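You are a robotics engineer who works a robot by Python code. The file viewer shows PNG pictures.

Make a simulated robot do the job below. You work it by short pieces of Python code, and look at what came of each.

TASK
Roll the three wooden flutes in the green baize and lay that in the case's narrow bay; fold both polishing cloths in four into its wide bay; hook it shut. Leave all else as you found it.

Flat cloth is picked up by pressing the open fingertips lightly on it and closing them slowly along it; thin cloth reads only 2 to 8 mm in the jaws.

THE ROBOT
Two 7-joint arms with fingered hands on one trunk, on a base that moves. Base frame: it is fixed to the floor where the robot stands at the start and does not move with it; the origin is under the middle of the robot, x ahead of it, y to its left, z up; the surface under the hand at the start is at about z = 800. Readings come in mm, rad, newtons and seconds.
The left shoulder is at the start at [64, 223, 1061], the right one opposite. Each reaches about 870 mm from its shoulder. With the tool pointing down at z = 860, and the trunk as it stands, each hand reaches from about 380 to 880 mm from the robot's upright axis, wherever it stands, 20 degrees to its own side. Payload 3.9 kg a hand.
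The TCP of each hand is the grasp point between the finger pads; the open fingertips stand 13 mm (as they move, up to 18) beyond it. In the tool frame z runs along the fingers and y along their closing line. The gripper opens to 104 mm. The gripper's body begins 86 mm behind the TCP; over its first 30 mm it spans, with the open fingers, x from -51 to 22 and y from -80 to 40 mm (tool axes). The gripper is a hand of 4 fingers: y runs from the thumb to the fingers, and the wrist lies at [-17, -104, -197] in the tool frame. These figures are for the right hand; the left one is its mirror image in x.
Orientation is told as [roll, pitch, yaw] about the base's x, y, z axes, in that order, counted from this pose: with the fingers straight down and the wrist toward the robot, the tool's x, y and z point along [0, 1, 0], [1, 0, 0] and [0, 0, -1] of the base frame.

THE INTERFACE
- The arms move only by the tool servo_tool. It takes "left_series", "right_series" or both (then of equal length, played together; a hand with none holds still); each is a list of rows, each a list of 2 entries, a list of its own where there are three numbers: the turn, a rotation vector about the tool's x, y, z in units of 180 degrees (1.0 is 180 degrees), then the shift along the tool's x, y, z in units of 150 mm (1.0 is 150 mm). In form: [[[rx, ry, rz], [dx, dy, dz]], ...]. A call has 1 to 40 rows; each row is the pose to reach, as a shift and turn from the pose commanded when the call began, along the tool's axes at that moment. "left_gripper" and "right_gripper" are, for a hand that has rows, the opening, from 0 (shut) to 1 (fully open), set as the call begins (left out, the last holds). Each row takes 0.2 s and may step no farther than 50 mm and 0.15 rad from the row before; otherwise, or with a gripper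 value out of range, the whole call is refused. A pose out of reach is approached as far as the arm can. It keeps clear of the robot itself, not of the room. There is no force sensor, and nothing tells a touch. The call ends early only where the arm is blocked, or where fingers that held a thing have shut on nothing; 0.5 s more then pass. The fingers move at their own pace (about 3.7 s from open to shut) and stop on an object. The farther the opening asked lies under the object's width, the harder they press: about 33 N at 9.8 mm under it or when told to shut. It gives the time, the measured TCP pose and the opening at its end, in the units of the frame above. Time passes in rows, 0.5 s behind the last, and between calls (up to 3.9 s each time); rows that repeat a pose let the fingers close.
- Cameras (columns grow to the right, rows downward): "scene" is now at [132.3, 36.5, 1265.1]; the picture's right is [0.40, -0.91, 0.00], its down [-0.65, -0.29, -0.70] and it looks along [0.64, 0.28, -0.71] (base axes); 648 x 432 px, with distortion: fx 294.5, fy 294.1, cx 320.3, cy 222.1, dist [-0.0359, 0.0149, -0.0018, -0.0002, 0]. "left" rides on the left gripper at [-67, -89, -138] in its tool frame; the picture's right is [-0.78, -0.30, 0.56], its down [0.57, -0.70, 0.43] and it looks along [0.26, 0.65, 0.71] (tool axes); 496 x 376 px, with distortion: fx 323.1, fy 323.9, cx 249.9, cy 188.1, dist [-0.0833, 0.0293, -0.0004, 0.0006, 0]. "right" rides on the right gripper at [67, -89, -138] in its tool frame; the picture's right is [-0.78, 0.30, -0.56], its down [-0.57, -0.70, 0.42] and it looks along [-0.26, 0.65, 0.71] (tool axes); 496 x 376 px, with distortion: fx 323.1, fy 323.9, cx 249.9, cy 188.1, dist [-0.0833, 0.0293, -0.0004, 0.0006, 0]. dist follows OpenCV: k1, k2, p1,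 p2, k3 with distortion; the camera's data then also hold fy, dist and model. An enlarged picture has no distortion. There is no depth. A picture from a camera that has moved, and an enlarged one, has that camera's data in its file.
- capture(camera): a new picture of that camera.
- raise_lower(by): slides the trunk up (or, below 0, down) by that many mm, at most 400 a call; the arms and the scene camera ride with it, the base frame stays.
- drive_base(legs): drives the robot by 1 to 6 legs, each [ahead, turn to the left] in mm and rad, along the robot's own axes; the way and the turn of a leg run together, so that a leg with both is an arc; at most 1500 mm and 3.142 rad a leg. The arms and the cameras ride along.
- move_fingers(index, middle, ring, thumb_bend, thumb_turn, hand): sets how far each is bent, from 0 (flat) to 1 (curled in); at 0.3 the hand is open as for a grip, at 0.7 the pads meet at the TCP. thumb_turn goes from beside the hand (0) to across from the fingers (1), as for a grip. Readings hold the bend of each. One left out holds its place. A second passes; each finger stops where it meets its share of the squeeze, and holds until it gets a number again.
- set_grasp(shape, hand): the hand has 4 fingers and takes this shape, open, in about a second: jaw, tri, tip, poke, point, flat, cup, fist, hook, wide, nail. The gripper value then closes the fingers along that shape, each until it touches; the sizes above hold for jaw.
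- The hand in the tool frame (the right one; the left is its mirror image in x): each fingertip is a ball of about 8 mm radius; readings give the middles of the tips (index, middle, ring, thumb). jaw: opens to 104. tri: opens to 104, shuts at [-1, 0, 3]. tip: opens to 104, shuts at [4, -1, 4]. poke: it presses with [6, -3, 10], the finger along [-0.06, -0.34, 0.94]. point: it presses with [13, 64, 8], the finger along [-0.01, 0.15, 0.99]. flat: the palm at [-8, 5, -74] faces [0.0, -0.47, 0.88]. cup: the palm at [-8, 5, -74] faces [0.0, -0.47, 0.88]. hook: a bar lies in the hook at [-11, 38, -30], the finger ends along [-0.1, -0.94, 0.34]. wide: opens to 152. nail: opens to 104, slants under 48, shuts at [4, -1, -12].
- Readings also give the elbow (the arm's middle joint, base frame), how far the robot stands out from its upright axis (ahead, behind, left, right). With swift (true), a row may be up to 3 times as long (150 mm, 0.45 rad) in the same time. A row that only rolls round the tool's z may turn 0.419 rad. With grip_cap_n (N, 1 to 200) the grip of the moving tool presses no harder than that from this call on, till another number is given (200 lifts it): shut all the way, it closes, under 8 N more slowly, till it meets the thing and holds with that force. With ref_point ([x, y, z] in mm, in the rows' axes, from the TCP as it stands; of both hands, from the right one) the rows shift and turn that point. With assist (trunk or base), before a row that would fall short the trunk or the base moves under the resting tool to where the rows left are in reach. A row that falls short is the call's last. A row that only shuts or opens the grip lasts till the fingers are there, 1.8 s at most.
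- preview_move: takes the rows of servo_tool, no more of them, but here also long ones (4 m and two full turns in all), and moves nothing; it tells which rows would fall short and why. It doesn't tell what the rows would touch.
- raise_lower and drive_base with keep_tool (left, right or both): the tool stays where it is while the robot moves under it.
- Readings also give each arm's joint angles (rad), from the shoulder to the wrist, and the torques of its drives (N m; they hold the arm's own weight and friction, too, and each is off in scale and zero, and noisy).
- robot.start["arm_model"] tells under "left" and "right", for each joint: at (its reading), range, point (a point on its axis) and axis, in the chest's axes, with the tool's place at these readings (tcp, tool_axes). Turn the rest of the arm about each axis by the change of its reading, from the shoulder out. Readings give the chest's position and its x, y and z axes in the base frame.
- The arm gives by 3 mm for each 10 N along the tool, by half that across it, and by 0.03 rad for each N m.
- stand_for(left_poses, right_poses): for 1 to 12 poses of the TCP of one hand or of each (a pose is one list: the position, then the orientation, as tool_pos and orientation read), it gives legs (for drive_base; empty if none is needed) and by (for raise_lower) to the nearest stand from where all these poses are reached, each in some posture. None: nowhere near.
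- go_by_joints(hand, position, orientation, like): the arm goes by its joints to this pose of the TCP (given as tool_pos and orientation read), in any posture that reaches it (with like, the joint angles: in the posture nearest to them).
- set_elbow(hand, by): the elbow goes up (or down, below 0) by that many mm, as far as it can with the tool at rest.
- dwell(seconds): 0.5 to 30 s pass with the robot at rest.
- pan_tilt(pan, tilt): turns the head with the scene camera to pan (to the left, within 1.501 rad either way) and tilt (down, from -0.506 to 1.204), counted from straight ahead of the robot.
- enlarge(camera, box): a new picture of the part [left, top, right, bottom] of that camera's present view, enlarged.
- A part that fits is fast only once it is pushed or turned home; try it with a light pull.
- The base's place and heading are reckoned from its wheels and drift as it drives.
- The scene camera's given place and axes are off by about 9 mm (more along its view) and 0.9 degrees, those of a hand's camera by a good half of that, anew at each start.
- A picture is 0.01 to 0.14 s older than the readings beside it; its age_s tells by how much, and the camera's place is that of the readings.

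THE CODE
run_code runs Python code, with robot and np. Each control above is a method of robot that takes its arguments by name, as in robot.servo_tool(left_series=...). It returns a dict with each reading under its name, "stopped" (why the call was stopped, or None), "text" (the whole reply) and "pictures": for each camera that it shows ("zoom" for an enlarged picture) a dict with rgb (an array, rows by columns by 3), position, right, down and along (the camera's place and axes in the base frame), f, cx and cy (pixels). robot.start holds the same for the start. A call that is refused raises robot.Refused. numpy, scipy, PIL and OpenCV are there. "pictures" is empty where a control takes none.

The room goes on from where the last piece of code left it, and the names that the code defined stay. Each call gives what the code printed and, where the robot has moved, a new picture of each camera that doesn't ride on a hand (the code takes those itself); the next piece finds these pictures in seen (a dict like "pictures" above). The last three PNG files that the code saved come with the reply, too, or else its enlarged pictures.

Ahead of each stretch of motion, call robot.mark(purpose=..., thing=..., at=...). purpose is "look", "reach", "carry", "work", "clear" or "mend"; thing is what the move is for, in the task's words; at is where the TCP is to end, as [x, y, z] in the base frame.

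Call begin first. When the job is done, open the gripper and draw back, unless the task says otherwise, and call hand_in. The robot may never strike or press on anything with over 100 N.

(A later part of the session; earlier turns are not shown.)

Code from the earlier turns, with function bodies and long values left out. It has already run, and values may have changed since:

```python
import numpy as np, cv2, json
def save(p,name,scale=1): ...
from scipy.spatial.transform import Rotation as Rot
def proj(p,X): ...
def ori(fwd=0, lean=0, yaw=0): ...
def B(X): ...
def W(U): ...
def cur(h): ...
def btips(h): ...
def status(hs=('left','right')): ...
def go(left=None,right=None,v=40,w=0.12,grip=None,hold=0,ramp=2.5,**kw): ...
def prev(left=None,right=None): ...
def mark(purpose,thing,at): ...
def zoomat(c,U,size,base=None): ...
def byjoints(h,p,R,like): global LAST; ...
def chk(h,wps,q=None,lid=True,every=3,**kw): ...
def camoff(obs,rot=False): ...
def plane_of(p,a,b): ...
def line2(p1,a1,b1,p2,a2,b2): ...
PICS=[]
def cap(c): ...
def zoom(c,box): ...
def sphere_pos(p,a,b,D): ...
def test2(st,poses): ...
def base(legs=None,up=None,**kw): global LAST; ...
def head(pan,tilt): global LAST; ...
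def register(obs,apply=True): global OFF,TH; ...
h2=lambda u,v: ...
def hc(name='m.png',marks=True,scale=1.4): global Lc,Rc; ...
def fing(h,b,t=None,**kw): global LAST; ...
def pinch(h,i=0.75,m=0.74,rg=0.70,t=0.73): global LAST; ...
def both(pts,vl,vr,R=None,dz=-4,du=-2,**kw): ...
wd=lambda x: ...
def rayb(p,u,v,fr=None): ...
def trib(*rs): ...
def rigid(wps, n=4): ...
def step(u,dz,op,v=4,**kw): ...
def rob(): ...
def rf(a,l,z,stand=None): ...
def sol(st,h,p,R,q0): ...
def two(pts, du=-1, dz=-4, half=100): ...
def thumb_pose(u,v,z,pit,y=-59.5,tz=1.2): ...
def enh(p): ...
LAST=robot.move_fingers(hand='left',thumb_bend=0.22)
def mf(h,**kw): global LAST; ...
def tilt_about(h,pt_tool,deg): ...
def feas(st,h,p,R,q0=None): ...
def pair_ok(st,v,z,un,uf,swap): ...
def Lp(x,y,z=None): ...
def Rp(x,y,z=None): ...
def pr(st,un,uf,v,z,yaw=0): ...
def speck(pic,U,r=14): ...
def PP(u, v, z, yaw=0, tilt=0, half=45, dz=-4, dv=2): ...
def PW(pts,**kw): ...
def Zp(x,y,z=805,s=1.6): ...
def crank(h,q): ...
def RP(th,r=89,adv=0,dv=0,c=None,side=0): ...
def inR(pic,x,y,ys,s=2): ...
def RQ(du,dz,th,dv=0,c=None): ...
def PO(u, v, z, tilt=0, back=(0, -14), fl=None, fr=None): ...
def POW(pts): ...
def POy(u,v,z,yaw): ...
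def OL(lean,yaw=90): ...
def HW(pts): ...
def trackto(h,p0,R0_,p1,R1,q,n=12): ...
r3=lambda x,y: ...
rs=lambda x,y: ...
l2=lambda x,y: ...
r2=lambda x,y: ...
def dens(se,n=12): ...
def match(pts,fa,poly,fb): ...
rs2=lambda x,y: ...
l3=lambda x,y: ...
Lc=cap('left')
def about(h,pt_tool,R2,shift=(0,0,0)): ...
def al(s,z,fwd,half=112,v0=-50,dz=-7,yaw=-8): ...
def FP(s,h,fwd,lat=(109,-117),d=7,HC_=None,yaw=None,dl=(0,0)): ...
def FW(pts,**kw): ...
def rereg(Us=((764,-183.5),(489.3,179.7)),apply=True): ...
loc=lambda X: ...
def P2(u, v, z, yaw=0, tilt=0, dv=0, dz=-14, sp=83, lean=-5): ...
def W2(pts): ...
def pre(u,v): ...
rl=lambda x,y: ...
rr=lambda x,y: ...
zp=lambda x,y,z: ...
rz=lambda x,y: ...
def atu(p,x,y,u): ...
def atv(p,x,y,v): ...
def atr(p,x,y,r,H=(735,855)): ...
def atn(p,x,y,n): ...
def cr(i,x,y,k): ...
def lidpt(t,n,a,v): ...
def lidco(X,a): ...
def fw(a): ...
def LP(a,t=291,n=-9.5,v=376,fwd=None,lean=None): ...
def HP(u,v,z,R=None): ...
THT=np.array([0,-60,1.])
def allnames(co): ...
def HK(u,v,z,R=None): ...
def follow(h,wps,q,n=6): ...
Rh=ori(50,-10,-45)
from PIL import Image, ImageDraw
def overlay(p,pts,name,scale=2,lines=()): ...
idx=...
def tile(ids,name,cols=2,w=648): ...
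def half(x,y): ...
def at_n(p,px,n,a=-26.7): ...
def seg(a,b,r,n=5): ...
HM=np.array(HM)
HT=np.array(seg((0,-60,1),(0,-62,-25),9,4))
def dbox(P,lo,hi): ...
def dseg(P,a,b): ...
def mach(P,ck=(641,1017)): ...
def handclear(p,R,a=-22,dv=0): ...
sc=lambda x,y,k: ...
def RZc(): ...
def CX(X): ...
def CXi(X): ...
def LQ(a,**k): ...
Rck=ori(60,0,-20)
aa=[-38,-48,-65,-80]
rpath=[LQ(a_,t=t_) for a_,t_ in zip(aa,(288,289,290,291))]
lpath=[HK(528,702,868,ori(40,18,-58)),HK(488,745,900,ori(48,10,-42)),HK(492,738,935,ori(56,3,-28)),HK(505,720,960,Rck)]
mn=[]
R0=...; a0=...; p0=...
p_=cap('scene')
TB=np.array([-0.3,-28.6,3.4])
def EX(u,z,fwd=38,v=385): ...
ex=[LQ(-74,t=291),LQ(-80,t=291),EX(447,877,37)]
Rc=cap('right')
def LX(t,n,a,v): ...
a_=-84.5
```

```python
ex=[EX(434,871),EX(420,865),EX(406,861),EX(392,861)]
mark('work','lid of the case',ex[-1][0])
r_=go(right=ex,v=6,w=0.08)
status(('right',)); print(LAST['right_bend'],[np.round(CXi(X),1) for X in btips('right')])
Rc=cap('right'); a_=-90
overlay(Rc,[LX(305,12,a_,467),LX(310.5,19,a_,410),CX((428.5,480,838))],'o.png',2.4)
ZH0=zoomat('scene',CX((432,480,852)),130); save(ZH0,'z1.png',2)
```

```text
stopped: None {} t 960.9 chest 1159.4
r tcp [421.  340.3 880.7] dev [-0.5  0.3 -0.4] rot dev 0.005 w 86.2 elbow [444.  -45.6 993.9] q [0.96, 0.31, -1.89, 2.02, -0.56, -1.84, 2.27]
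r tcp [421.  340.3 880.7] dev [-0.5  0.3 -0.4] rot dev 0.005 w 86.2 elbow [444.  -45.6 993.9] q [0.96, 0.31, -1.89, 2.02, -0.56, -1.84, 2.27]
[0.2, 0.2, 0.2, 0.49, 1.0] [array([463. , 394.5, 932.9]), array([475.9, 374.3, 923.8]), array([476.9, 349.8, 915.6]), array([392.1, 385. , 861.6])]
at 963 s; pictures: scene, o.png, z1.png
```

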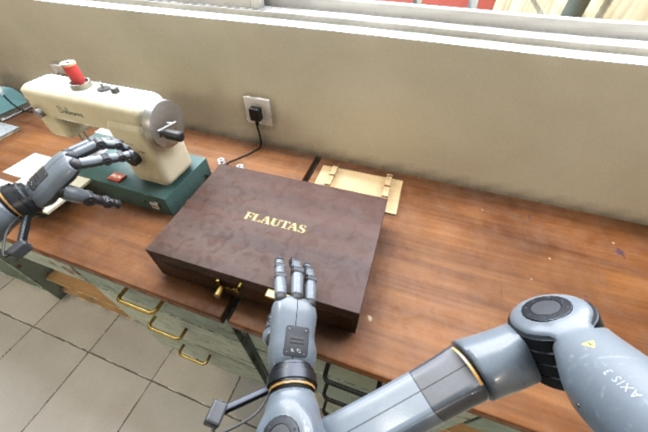

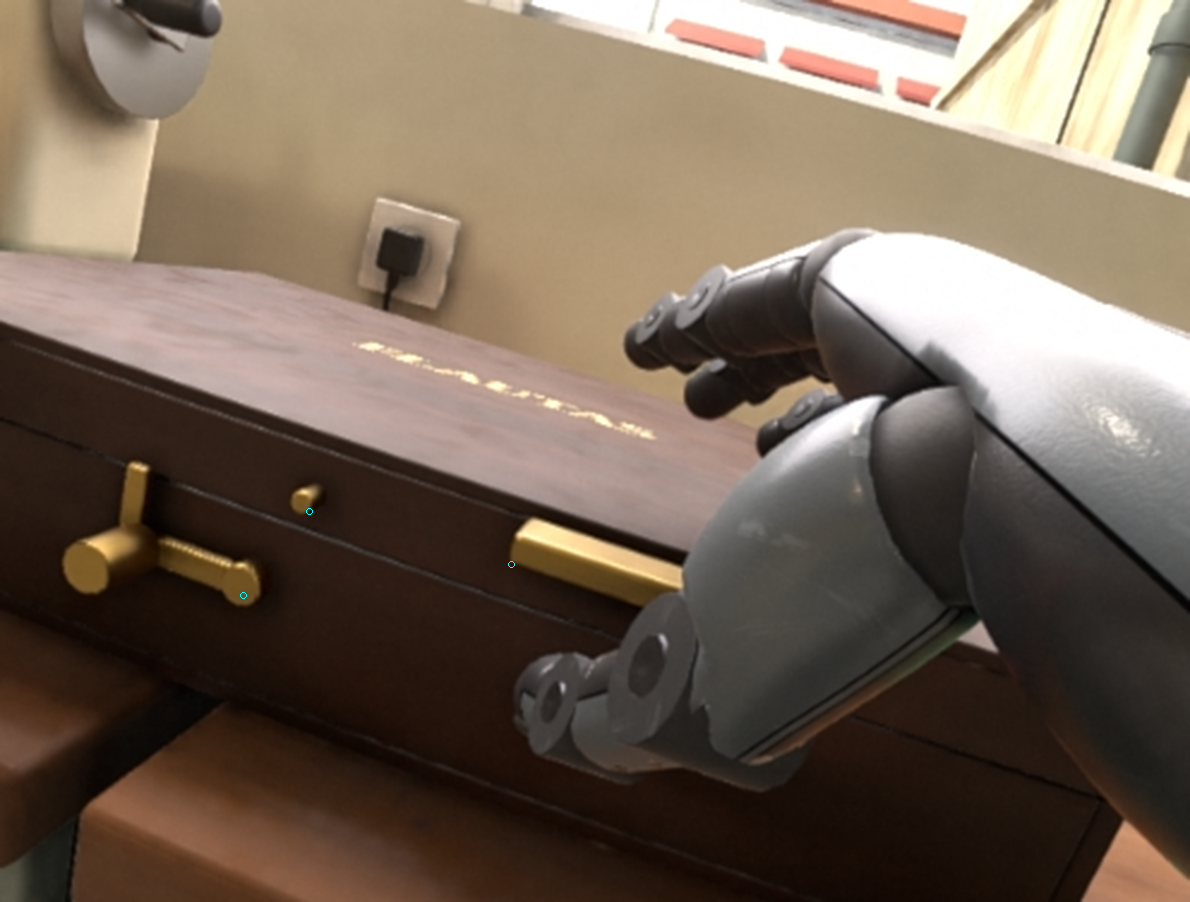

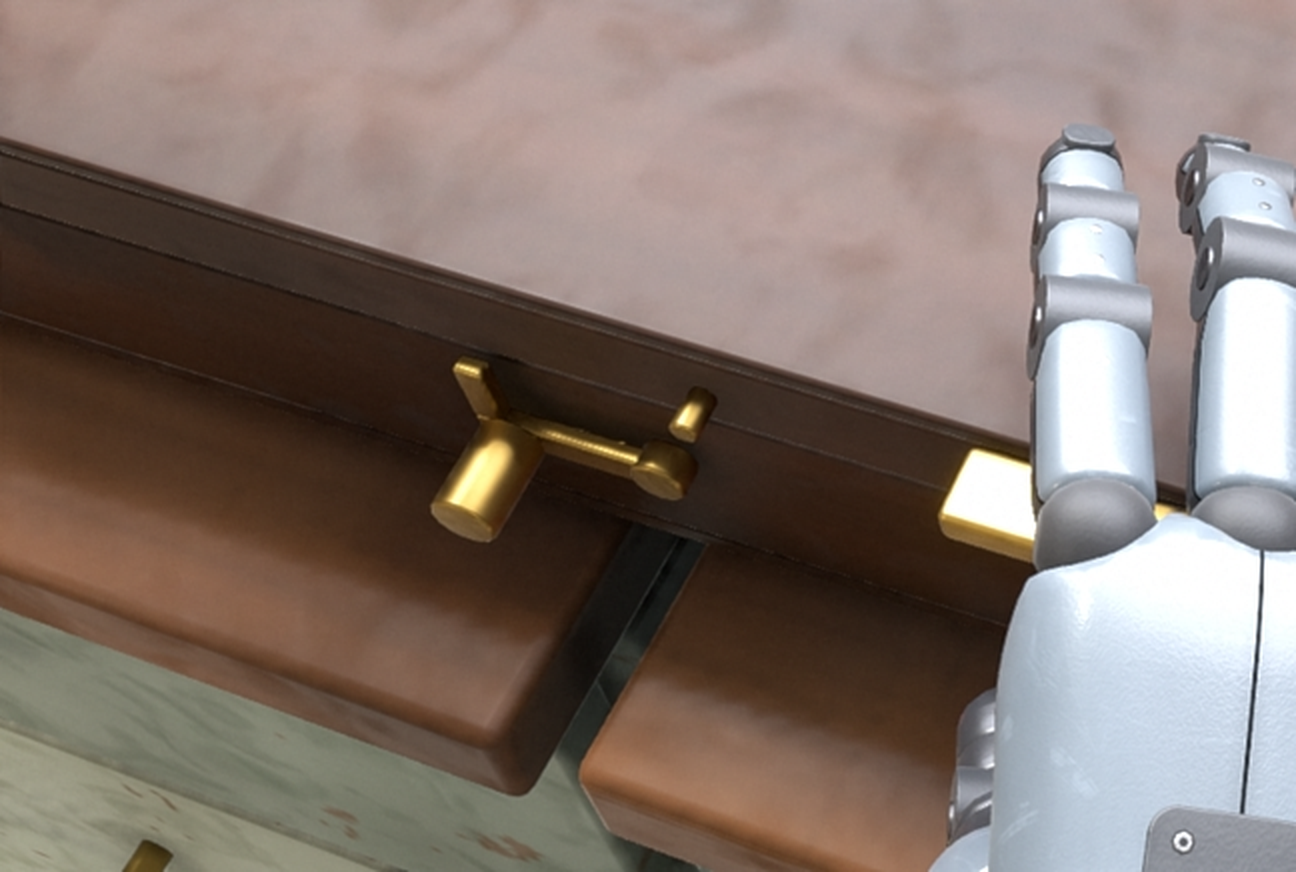

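```python
Lz=zoom('left',[215,140,305,220]); save(Lz,'z1.png',2)
ZK0=zoom('scene',[130,90,205,155]); save(ZK0,'z2.png',2)
Rz_=zoom('right',[10,0,110,60]); save(Rz_,'z3.png',2)
print(Lz['rgb'].shape,ZK0['rgb'].shape,Rz_['rgb'].shape)
```

```text
(375, 496, 3) (436, 648, 3) (375, 496, 3)
at 967 s; pictures: z1.png, z2.png, z3.png
```

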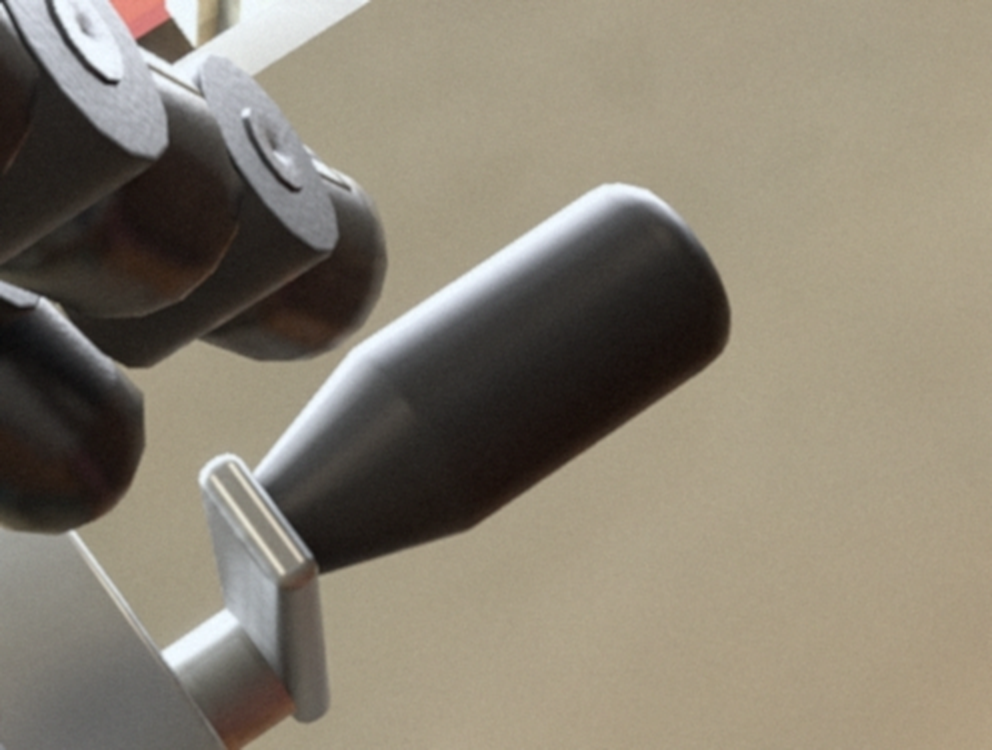

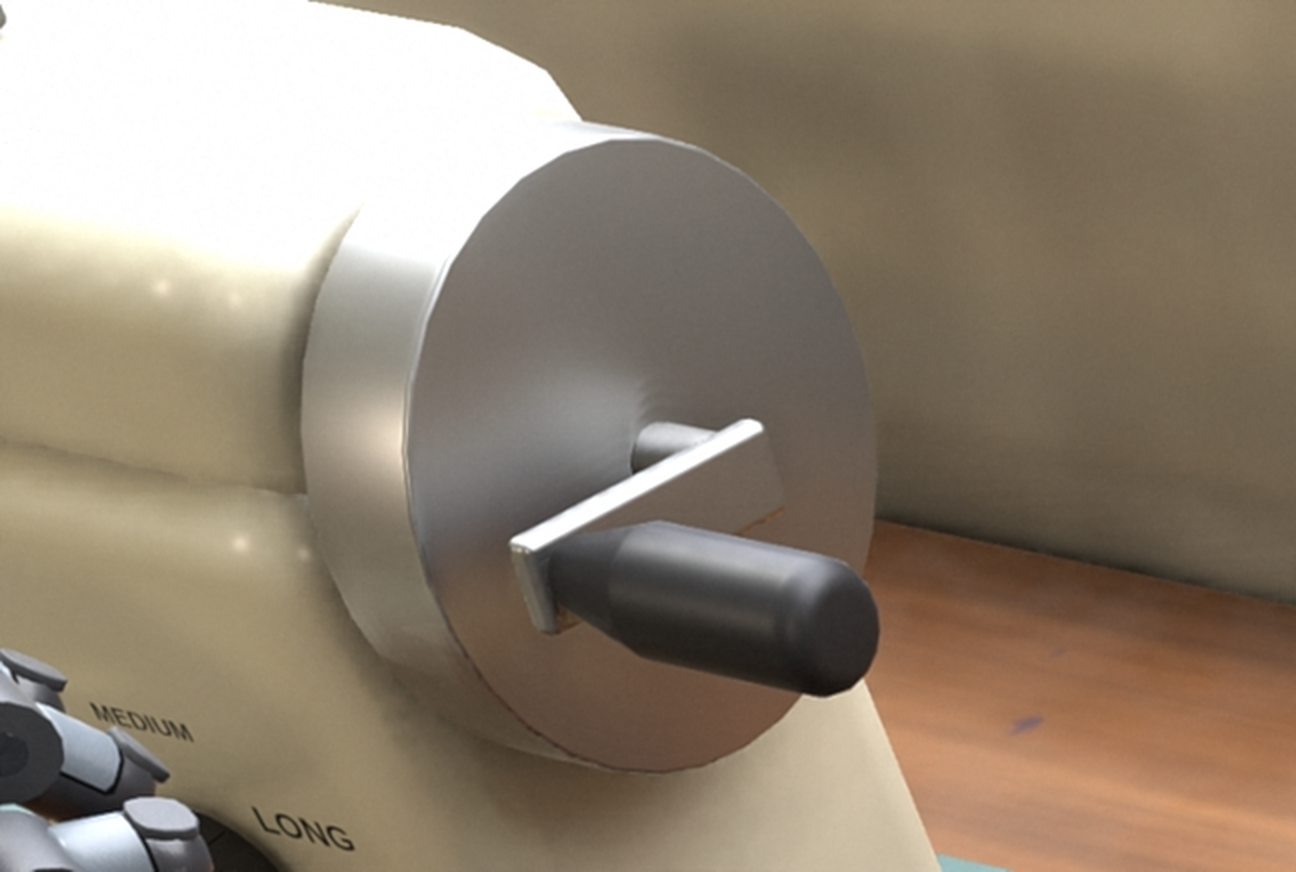

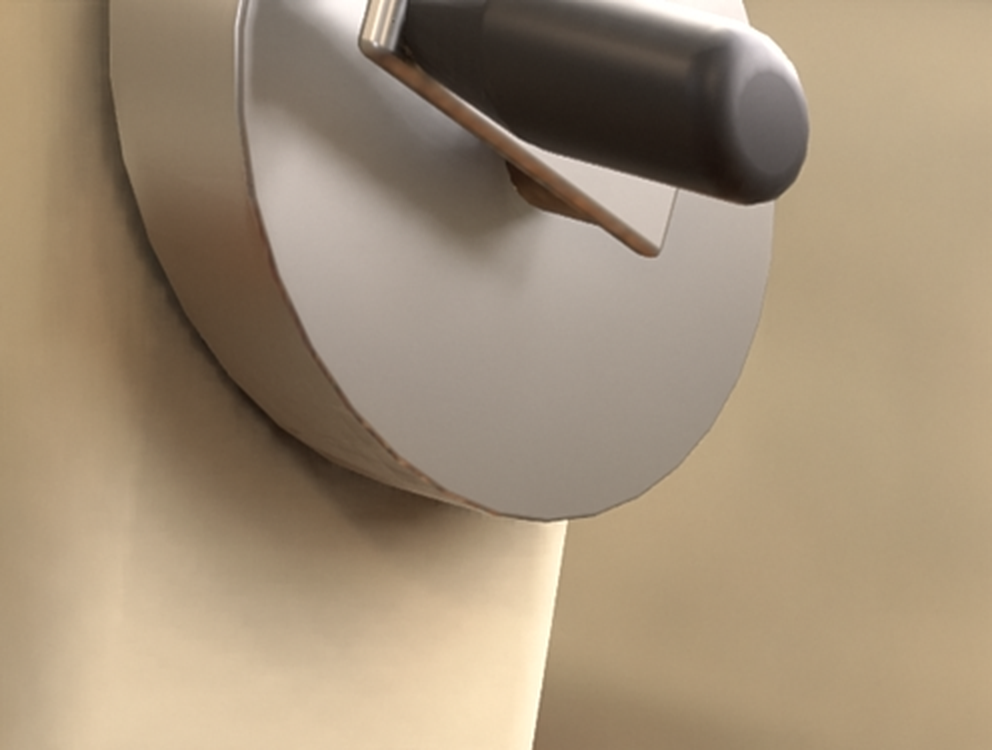

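```python
tipX=trib(rayb(Lz,*half(688,255)),rayb(ZK0,*half(842,632)),rayb(Rz_,*half(768,122))); print('tip',tipX)
print('tip L+scene',trib(rayb(Lz,*half(688,255)),rayb(ZK0,*half(842,632))))
print('plate end',trib(rayb(Lz,*half(218,468)),rayb(ZK0,*half(520,546))))
vt=tipX[0][1]
# plate edge direction now / before, at the plate's v
for nm,P_,a1,a2 in (('now',ZK0,half(755,424),half(520,546)),('193',PICS[193],half(590,675),half(531,380)),('1018',PICS[1018],(100+585/8,70+478/8),(100+512/8,70+293/8))):
    A1=atv(P_,*a1,vt+58); A2=atv(P_,*a2,vt+58); print(nm,np.round(A1,1),np.round(A2,1),'angle',round(np.degrees(np.arctan2(*(A2-A1)[[0,2]])),1),'len',round(np.linalg.norm(A2-A1),1))
# wheel rim circle fit in the face plane
for vf in (vt+70,vt+74):
    P_=np.array([atv(ZK0,*half(*px),vf) for px in ((410,470),(447,268),(640,139),(790,220),(876,470),(660,772),(500,690),(430,570))])[:,[0,2]]
    s_=np.linalg.lstsq(np.c_[2*P_,np.ones(len(P_))],(P_**2).sum(1),rcond=None)[0]; print(vf,'centre',np.round(s_[:2],1),'r',round(np.sqrt(s_[2]+s_[:2]@s_[:2]),1))
early=[i for i in idx if i<190]; print(early)
print([ (i,np.round(B(np.array(PICS[i]['position']))).astype(int).tolist(),np.round(np.array(proj(PICS[i],W((684,670,1050)))).ravel()).tolist()) for i in early[:12]])
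```

```text
tip (array([ 636.4,  643. , 1022.1]), [3.3, 3.1, 2.0])
tip L+scene (array([ 637.2,  642. , 1023. ]), [2.9, 2.9])
plate end (array([ 630.7,  694.6, 1030.9]), [2.8, 2.8])
now [ 691.4  701.  1015.7] [ 637.3  701.  1023.4] angle -81.9 len 54.6
193 [709.8 701.  995.2] [ 710.2  701.  1050.6] angle 0.4 len 55.4
1018 [ 676.6  701.  1002.8] [ 677.7  701.  1057.2] angle 1.2 len 54.4
713.0413720973695 centre [ 679.8 1012.5] r 51.3
717.0413720973695 centre [ 683.2 1009.8] r 51.7
[4, 8, 12, 16, 23, 27, 30, 33, 38, 43, 49, 51, 53, 66, 70, 77, 80, 88, 92, 97, 102, 106, 114, 118, 126, 130, 134, 138, 142, 152, 156, 160, 166, 170, 174, 181, 185, 189]
[(4, [169, -5, 1276], [-3.0, 131.0]), (8, [169, -5, 1277], [-3.0, 131.0]), (12, [169, -5, 1277], [-3.0, 131.0]), (16, [169, -5, 1276], [-3.0, 131.0]), (23, [169, -5, 1276], [-3.0, 130.0]), (27, [169, -5, 1276], [-3.0, 131.0]), (30, [169, -5, 1276], [-3.0, 131.0]), (33, [169, -6, 1276], [-3.0, 131.0]), (38, [169, -5, 1276], [-3.0, 131.0]), (43, [170, -5, 1275], [-4.0, 130.0]), (49, [169, -5, 1276], [-3.0, 130.0]), (51, [169, -6, 1276], [-3.0, 131.0])]
at 967 s; pictures: none, as the robot has not moved
```

```python
AXc=np.array([681.,1011.]); RK=45.5; DT=np.array([-2,0,5.])
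def CK(th,psi,gap=0,v=665):
    h_=AXc+RK*np.array([np.sin(np.radians(th)),np.cos(np.radians(th))]); t_=h_-(19+gap)*np.array([np.sin(np.radians(psi)),np.cos(np.radians(psi))])
    return HK(*(np.array([t_[0],v,t_[1]])+DT),Rck)
cpre=[HK(535,690,958,Rck),HK(580,668,978,Rck),CK(-80,38,12)]
cturn=[CK(-80,35),CK(-60,45),CK(-40,58),CK(-20,72),CK(-2,86)]
p0,R0=cur('left')
for p1,R1 in cpre+cturn:
    c_=handclear(p1-DT,R1,a=-90,dv=-35); print(np.round(p1+R1@THT),{k:round(v) for k,v in c_.items() if v<45})
rout=[((425,318,945),ori(32,26,8)),((490,235,985),ori(16,14,20)),((570,140,985),ori(4,4,22))]
qR=np.array(LAST['right_joint angles']); qL=np.array(LAST['left_joint angles'])
for (p1,R1),(q,e,mg) in zip(rout,follow('right',rout,qR)): print(np.round(q,2).tolist(),round(e,1),round(mg,2),round(np.linalg.norm(np.array(p1)+R1@[-17,-104,-197]-[187,-71,1160])))
for q,e,mg in follow('left',cpre+cturn,qL): print(np.round(q,2).tolist(),round(e,1),round(mg,2),crank('left',q)[:2])
prev(left=cpre,right=rout)
```

```text
[535. 690. 958.] {'pillar': 37, 'marm': 35, 'wheel': 27, 'crank': 32}
[580. 668. 978.] {'pillar': 39, 'marm': 37, 'wheel': 19, 'crank': 39}
[615. 665. 999.] {'pillar': 35, 'marm': 33, 'wheel': 30, 'crank': 13}
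[ 623.  665. 1008.] {'pillar': 38, 'marm': 36, 'wheel': 26, 'crank': 1}
[ 626.  665. 1025.] {'wheel': 25, 'crank': -7}
[ 634.  665. 1041.] {'wheel': 25, 'crank': 0}
[ 645.  665. 1053.] {'pillar': 44, 'marm': 42, 'wheel': 24, 'crank': 12}
[ 658.  665. 1060.] {'pillar': 39, 'marm': 37, 'wheel': 23, 'crank': 23}
[-0.12, 0.17, -1.25, 2.21, -1.01, -1.12, 1.28] 0.0 0.31 302
[0.06, 0.03, -0.86, 2.46, -0.35, -1.59, 0.63] 0.0 0.06 267
[0.74, 1.15, -0.81, 2.49, 0.71, -1.41, 1.25] 8.3 0.02 318
[0.14, 0.43, 0.75, 1.76, 1.72, -1.18, -1.0] 0.0 0.76 (232, 185)
[0.22, 0.43, 0.65, 1.76, 1.64, -1.1, -0.95] 0.0 0.76 (185, 140)
[0.32, 0.46, 0.6, 1.69, 1.58, -1.06, -0.91] 0.0 0.82 (150, 104)
[0.35, 0.48, 0.58, 1.67, 1.57, -1.06, -0.9] 0.0 0.84 (143, 96)
[0.37, 0.5, 0.58, 1.68, 1.55, -1.05, -0.85] 0.0 0.83 (143, 94)
[0.4, 0.52, 0.56, 1.67, 1.54, -1.04, -0.82] 0.0 0.85 (140, 88)
[0.45, 0.53, 0.54, 1.63, 1.52, -1.04, -0.81] 0.0 0.88 (133, 79)
[0.49, 0.54, 0.53, 1.59, 1.5, -1.03, -0.81] 0.0 0.92 (124, 69)
every row is in reach
left fingertips at the last pose, as now bent (base frame): [[398.0, 827.0, 1100.0], [400.0, 850.0, 1100.0], [397.0, 874.0, 1103.0], [338.0, 839.0, 999.0]]
right fingertips at the last pose, as now bent (base frame): [[520.0, 389.0, 995.0], [540.0, 373.0, 990.0], [555.0, 353.0, 993.0], [456.0, 312.0, 980.0]]
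at 969 s; pictures: scene
```

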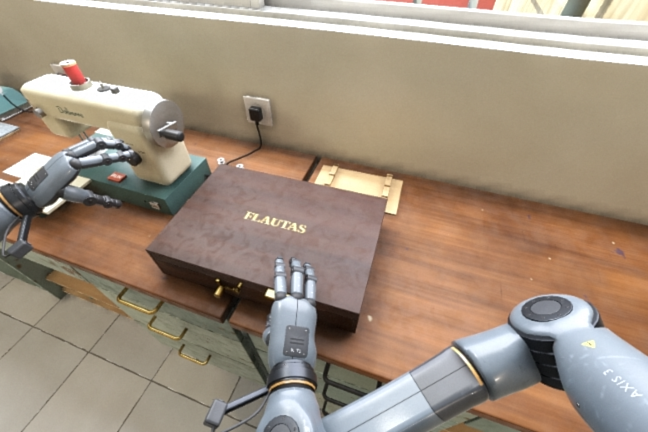

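```python
rout=[((440,338,940),ori(30,26,3)),((530,270,970),ori(16,16,12)),((620,120,965),ori(5,5,15))]
cpre=[HK(528,688,966,Rck),HK(572,666,988,Rck),CK(-80,38,12)]
print([round(np.linalg.norm(np.array(p1)+R1@[-17,-104,-197]-[187,-71,1160])) for p1,R1 in rout])
mark('mend','sewing machine crank (turned by the lid)',cpre[-1][0])
r_=go(left=cpre,right=rout,v=30,w=0.11,grip={'right':104})
status(); print(btips('left')[3])
hc()
ZK1=zoom('scene',[115,80,205,160]); save(ZK1,'z2.png',1.5)
```

```text
[334, 322, 349]
stopped: None {} t 973.5 chest 1160.1
l tcp [ 642.1  655.7 1051.2] dev [-0.4  0.6 -0.7] rot dev 0.002 w 96.3 elbow [140.9 582.7 966.9] q [0.17, 0.76, 0.39, 1.66, 1.92, -0.79, -0.98]
r tcp [619.2 121.7 964.5] dev [-0.8  1.7 -0.5] rot dev 0.006 w 97.2 elbow [ 408.3 -277.4 1154.1] q [0.97, 1.32, -1.12, 2.4, 0.68, -1.19, 1.44]
l tcp [ 642.1  655.7 1051.2] dev [-0.4  0.6 -0.7] rot dev 0.002 w 96.3 elbow [140.9 582.7 966.9] q [0.17, 0.76, 0.39, 1.66, 1.92, -0.79, -0.98]
r tcp [619.2 121.7 964.5] dev [-0.8  1.7 -0.5] rot dev 0.006 w 97.2 elbow [ 408.3 -277.4 1154.1] q [0.97, 1.32, -1.12, 2.4, 0.68, -1.19, 1.44]
[615.6 665.8 998.2]
at 976 s; pictures: scene, m.png, z2.png
```

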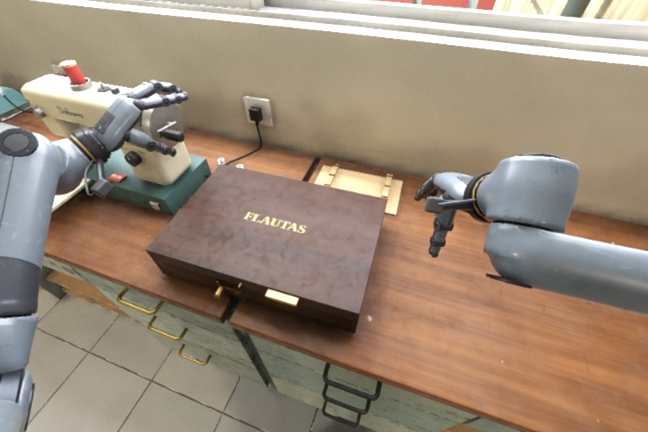

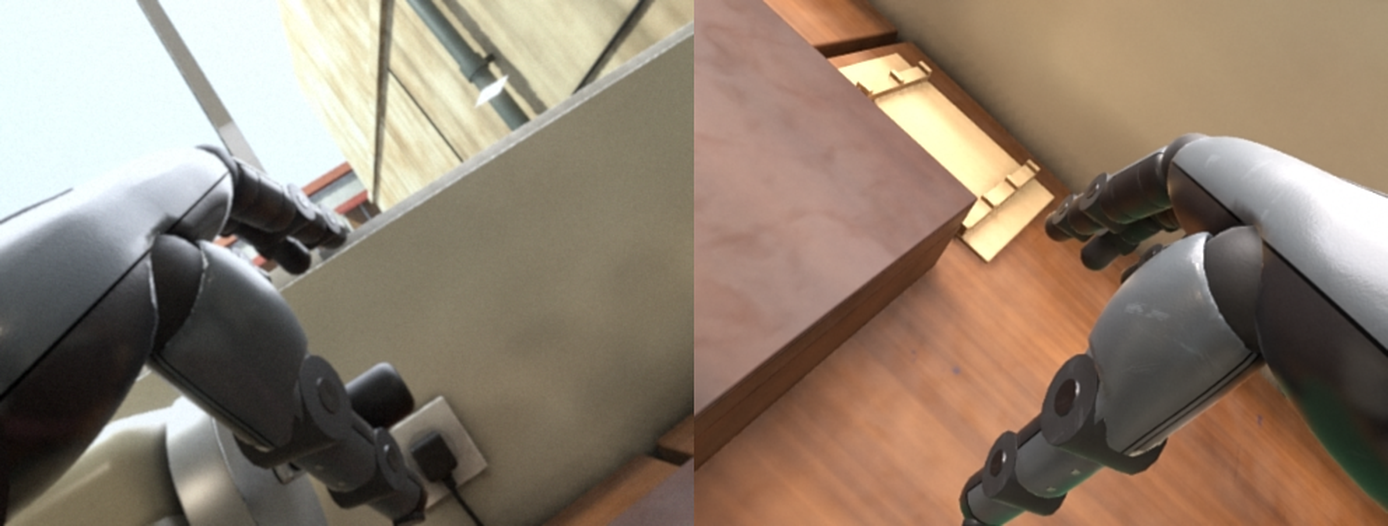

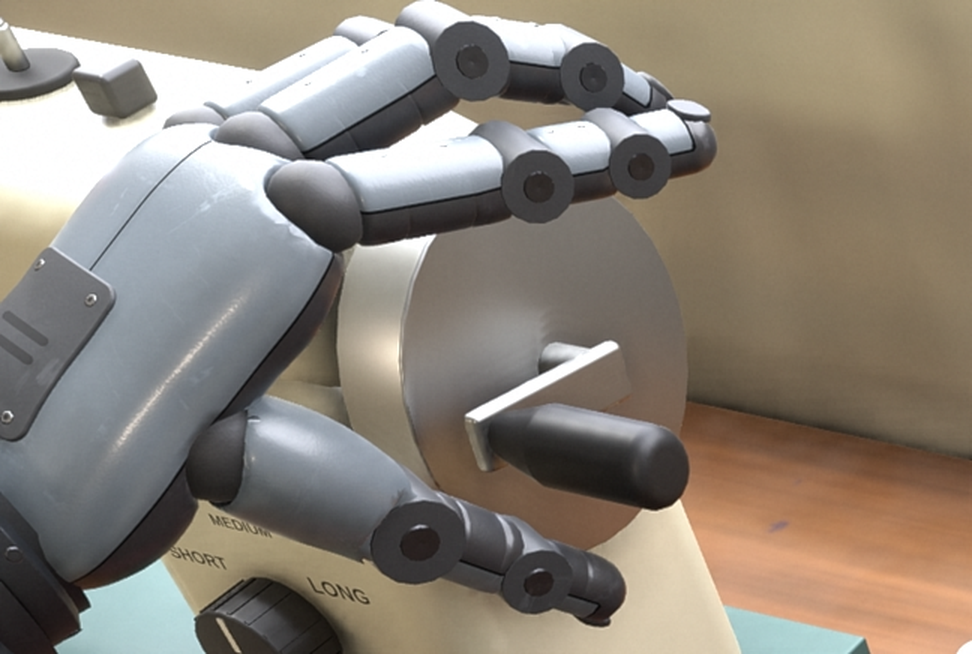

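```python
mark('mend','sewing machine crank (turned by the lid)',cturn[-1][0])
r_=go(left=cturn,v=7,w=0.1)
status(('left',)); print(btips('left')[3],LAST['left_bend'])
ZK2=zoom('scene',[115,70,215,150]); save(ZK2,'z2.png',2)
Image.fromarray(cap('scene')['rgb'][70:190,100:230]).resize((1040,960),Image.LANCZOS).save('z3.png')
```

```text
stopped: None {} t 979.2 chest 1160.1
l tcp [ 685.1  656.2 1111.7] dev [-0.7  1.2 -0.9] rot dev 0.003 w 96.5 elbow [ 185.9  599.4 1000.3] q [0.36, 0.84, 0.3, 1.57, 1.85, -0.76, -0.85]
l tcp [ 685.1  656.2 1111.7] dev [-0.7  1.2 -0.9] rot dev 0.003 w 96.5 elbow [ 185.9  599.4 1000.3] q [0.36, 0.84, 0.3, 1.57, 1.85, -0.76, -0.85]
[ 659.5  666.2 1059.5] [0.31, 0.3, 0.3, 0.34, 0.98]
at 981 s; pictures: scene, z2.png, z3.png
```

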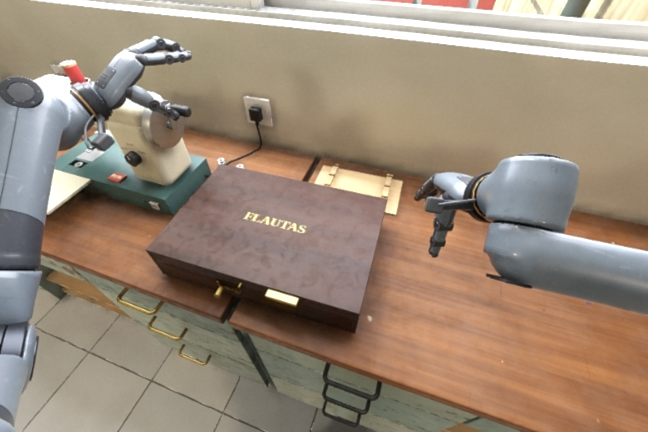

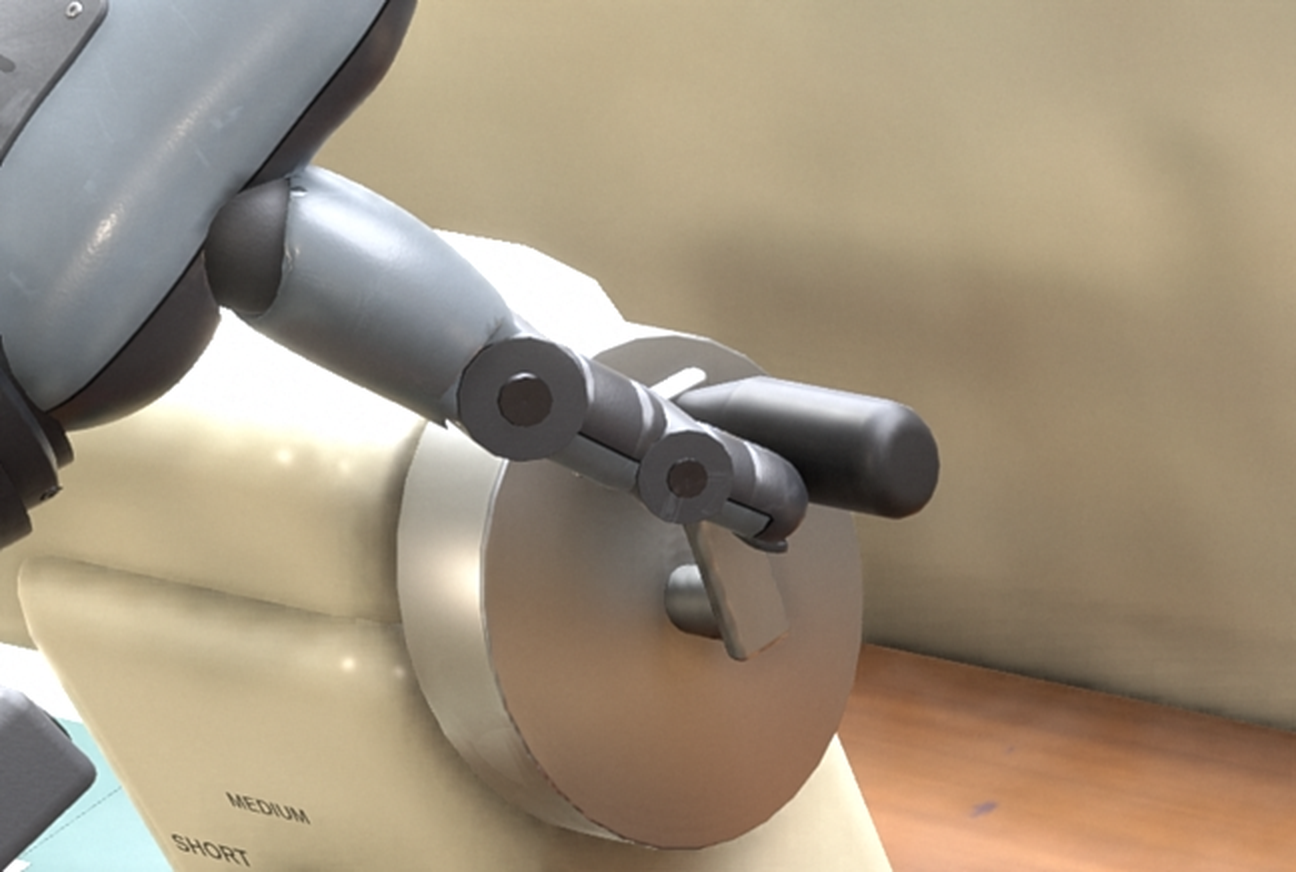

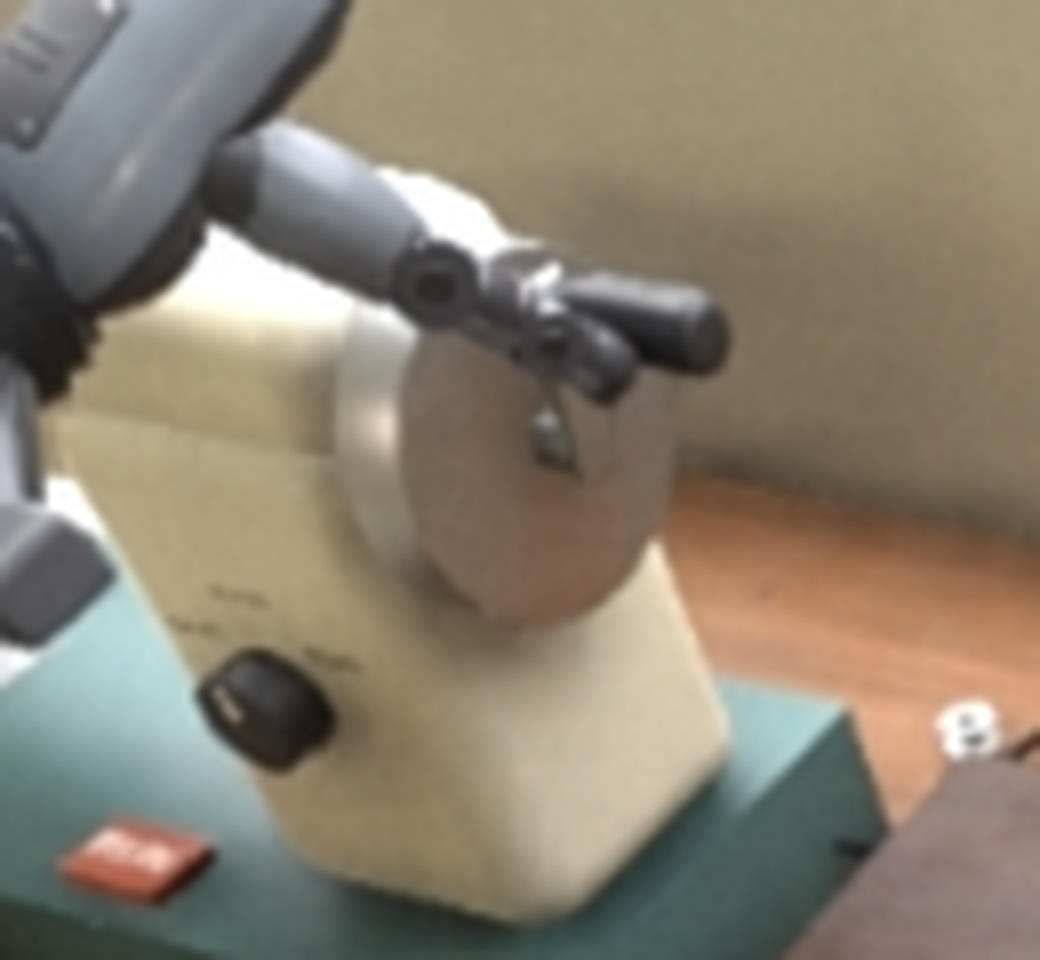

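```python
iz=[i for i,p_ in enumerate(PICS) if p_ is ZH0][0]
RcH=[PICS[i] for i in range(iz-3,iz+1) if PICS[i].get('cam')=='right'][-1]
HKP={}
for nm,a1,a2 in (('knob',(462,520),(87,566)),('pivot',(659,484),(240,585)),('pin',(683,435),(302,501)),('barb',(466,368),(137,467))):
    X,r_=trib(rayb(ZH0,*half(*a1)),rayb(RcH,*sc(*a2,2.4))); HKP[nm]=X; print(nm,np.round(X,1),r_,'case',np.round(CXi(X),1))
print('scene only, by u:',[np.round(CXi(atu(ZH0,*half(*a1),CX((uu,500,838))[0])),1) for a1,uu in (((462,520),406.5),((659,484),425),((683,435),427))])
# where the scene camera sees the left thumb tip against where it is told to be
print('thumb told',np.round(btips('left')[3],1),'seen',np.round(atv(ZK2,*half(768,497),666),1))
```

```text
knob [413.2 467.8 841.9] [0.5, 0.5] case [407.8 511.6 841.9]
pivot [432.9 436.1 841.6] [0.9, 0.9] case [426.6 479.4 841.6]
pin [431.8 422.9 871. ] [0.8, 0.8] case [425.2 466.2 871. ]
barb [433.8 474.1 862.7] [0.9, 0.9] case [428.6 517.4 862.7]
scene only, by u: [array([406.8, 509.3, 845.4]), array([424.3, 475.5, 847.8]), array([426.1, 466.2, 869.3])]
thumb told [ 659.5  666.2 1059.5] seen [ 667.1  666.  1050.1]
at 981 s; pictures: none, as the robot has not moved
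```

```python
hp=[HK(610,655,1056,Rck),HK(490,595,990,ori(56,-4,-30)),HK(405,535,890,ori(52,-8,-40)),HK(402,503,838,Rh)]
p0,R0=cur('left')
def hclear2(p_,R_):
    M=np.vstack([HM,HT]); P=p_+M[:,:3]@R_.T; r=M[:,3]; o={k:float(np.min(v-r)) for k,v in mach(P,(684,1056)).items()}
    o['case']=float(np.min(dbox(np.array([CXi(X) for X in P]),(436,243,797),(735,679,885))-r)); o['bench']=float(np.min(dbox(P,(360,-1000,600),(960,1500,797))-r)); return o
for p1,R1 in hp:
    rv=Rot.from_matrix(R0.T@R1).as_rotvec()
    for s_ in (0.5,1): print({k:round(v) for k,v in hclear2(p0+(p1-p0)*s_+[4,0,-6],R0@Rot.from_rotvec(rv*s_).as_matrix()).items() if v<45})
    p0,R0=p1,R1
qL=np.array(LAST['left_joint angles'])
rs_=follow('left',hp+[HK(416,478,835),HK(416,444,881)],qL)
for q,e,mg in rs_: print(np.round(q,2).tolist(),round(e,1),round(mg,2))
assert min(r[2] for r in rs_)>0.1
mark('reach','hook of the case',hp[-1][0])
r_=go(left=hp,v=32,w=0.11)
status(('left',)); print(btips('left')[3],LAST['left_bend'])
Lc=cap('left'); save(Lc,'z1.png',2.4)
ZH1=zoomat('scene',(425,465,852),130); save(ZH1,'z2.png',2)
```

```text
{'wheel': 32, 'crank': 26}
{'wheel': 43}
{}
{}
{'case': 40}
{'case': 21}
{'case': 23}
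{'case': 25, 'bench': 26}
[0.33, 0.53, 0.57, 1.78, 1.54, -1.03, -0.74] 0.0 0.73
[-0.02, 0.46, 0.68, 2.04, 1.84, -1.24, -0.81] 0.0 0.47
[-0.3, 0.4, 0.61, 2.09, 2.04, -1.41, -1.03] 0.0 0.43
[-0.32, 0.43, 0.47, 2.02, 2.03, -1.43, -1.15] 0.0 0.5
[-0.32, 0.41, 0.4, 2.05, 1.98, -1.37, -1.14] 0.0 0.46
[-0.35, 0.41, 0.38, 2.24, 1.95, -1.29, -1.0] 0.0 0.27
stopped: None {} t 985.0 chest 1159.3
l tcp [428.7 476.5 884.2] dev [-0.1  0.1 -0.4] rot dev 0.007 w 101.8 elbow [ -2.  508.7 929.9] q [-0.37, 0.56, 0.41, 2.0, 2.14, -1.33, -1.21]
l tcp [428.7 476.5 884.2] dev [-0.1  0.1 -0.4] rot dev 0.007 w 101.8 elbow [ -2.  508.7 929.9] q [-0.37, 0.56, 0.41, 2.0, 2.14, -1.33, -1.21]
[401.8 503.6 837.8] [0.31, 0.3, 0.3, 0.31, 0.97]
at 987 s; pictures: scene, z1.png, z2.png
```

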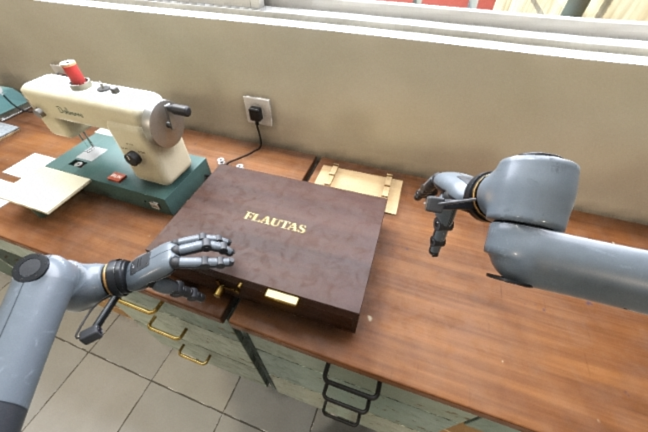

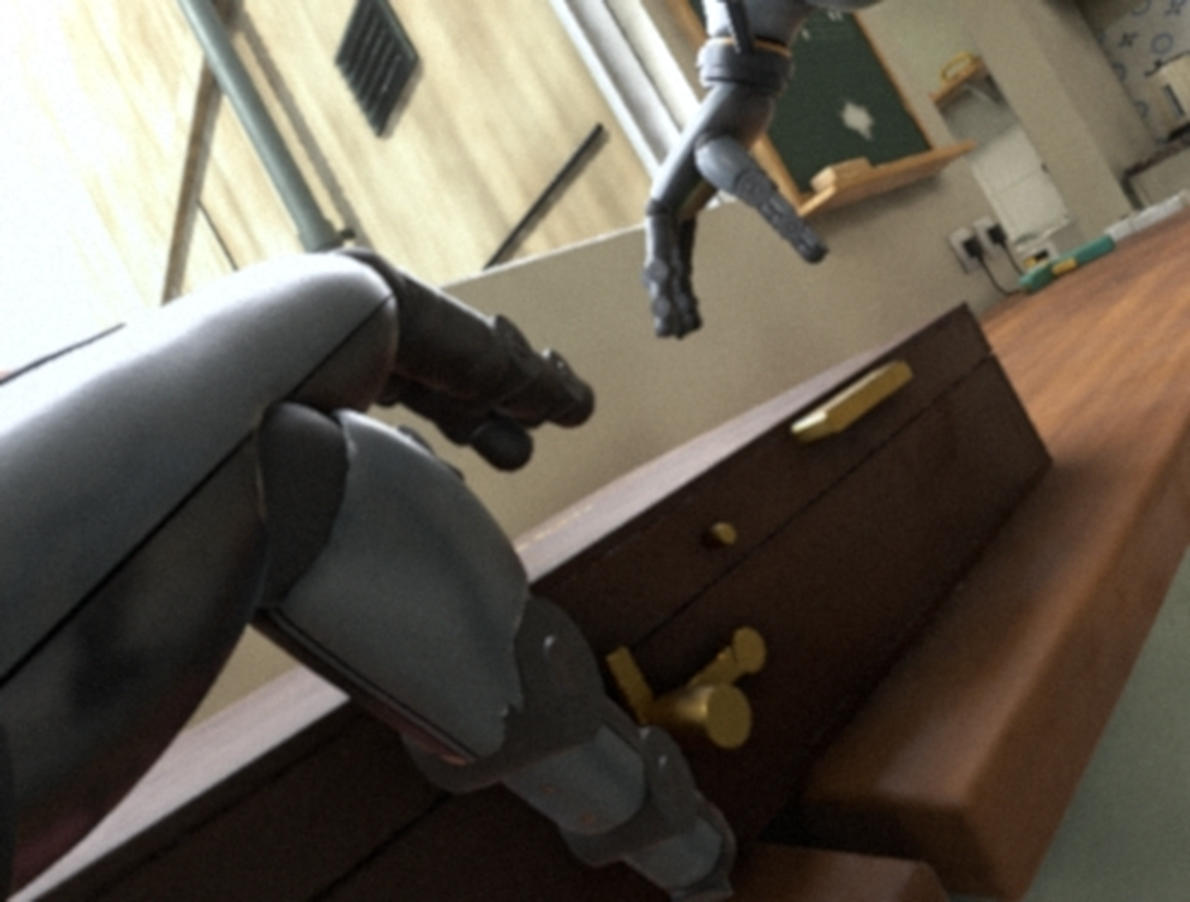

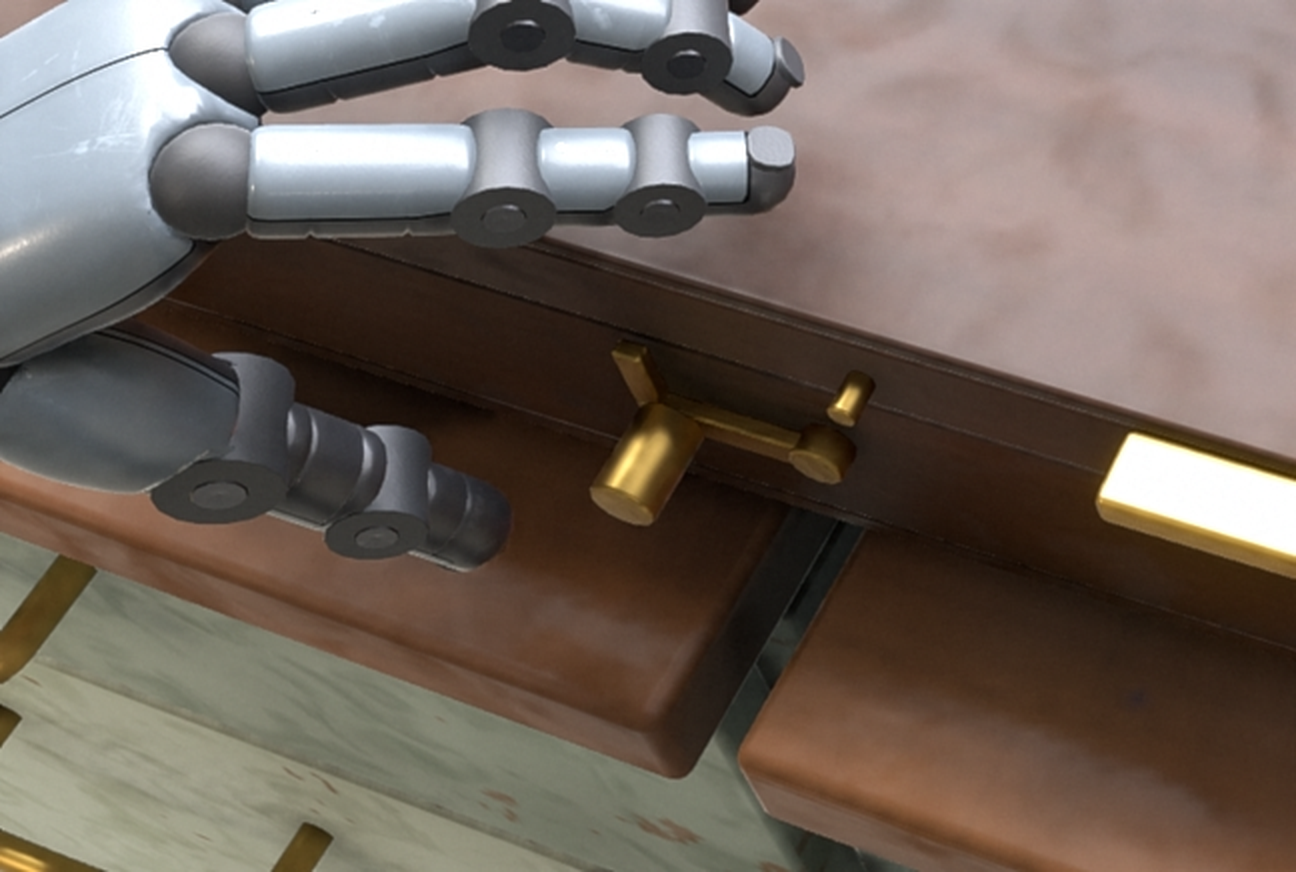

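```python
for nm,a1,a2 in (('knob',(621,504),(730,717)),('pivot',(815,464),(752,650)),('pin',(843,416),(725,533)),('thumb',(468,522),(690,848))):
    ra=rayb(ZH1,*half(*a1)); rb=rayb(Lc,*sc(*a2,2.4)); X,r_=trib(ra,rb); HKP[nm]=X
    onL=rb[0]+rb[1]*((X-rb[0])@rb[1]); print(nm,np.round(X,1),r_,'on left ray',np.round(onL,1))
print('told thumb',np.round(btips('left')[3],1), 'its pixel in Lc',np.round((np.array(proj(Lc,W(btips('left')[3]))).ravel()+.5)*2.4), 'in scene',np.round((np.array(proj(ZH1,W(btips('left')[3]))).ravel()+.5)*2))
```

```text
knob [413.7 467.2 844.7] [1.6, 1.6] on left ray [414.7 468.1 845.5]
pivot [433.8 435.8 844.5] [1.4, 1.4] on left ray [434.8 436.6 845.3]
pin [433.7 423.  873. ] [2.2, 2.2] on left ray [435.1 424.3 874.2]
thumb [403.  497.6 837. ] [1.5, 1.5] on left ray [403.9 498.5 837.8]
told thumb [401.8 503.6 837.8] its pixel in Lc [679. 869.] in scene [436. 509.]
at 987 s; pictures: none, as the robot has not moved
```

```python
PV=np.array([440.,845.3])
def HA(phi,chi,gap=0,u=420):
    k_=PV+32*np.array([np.cos(np.radians(phi)),np.sin(np.radians(phi))]); t_=k_-(15.8+gap)*np.array([np.cos(np.radians(chi)),np.sin(np.radians(chi))])
    return HK(u,t_[0],t_[1],Rh)
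ha=[HA(0,133,7,u=418),HA(0,128),HA(20,133),HA(45,148),HA(70,165),HA(97,184)]
print([np.round(p1+R1@THT,1).tolist() for p1,R1 in ha])
mark('work','hook of the case',ha[-1][0])
r_=go(left=ha,v=5.5,w=0.1)
status(('left',)); print(btips('left')[3],LAST['left_bend'])
Lc=cap('left'); save(Lc,'z1.png',2.4)
ZH2=zoomat('scene',(425,445,862),110); save(ZH2,'z2.png',2)
```

```text
[[418.0, 487.5, 828.6], [420.0, 481.7, 832.8], [420.0, 480.8, 844.7], [420.0, 476.0, 859.6], [420.0, 466.2, 871.3], [420.0, 451.9, 878.2]]
stopped: None {} t 992.0 chest 1159.8
l tcp [446.9 426.9 924.2] dev [ 0.1  1.7 -0.6] rot dev 0.004 w 96.5 elbow [ -2.  508.6 931.1] q [-0.37, 0.57, 0.35, 2.19, 2.08, -1.18, -1.07]
l tcp [446.9 426.9 924.2] dev [ 0.1  1.7 -0.6] rot dev 0.004 w 96.5 elbow [ -2.  508.6 931.1] q [-0.37, 0.57, 0.35, 2.19, 2.08, -1.18, -1.07]
[420.  454.  876.9] [0.31, 0.3, 0.3, 0.35, 0.98]
at 995 s; pictures: scene, z1.png, z2.png
```

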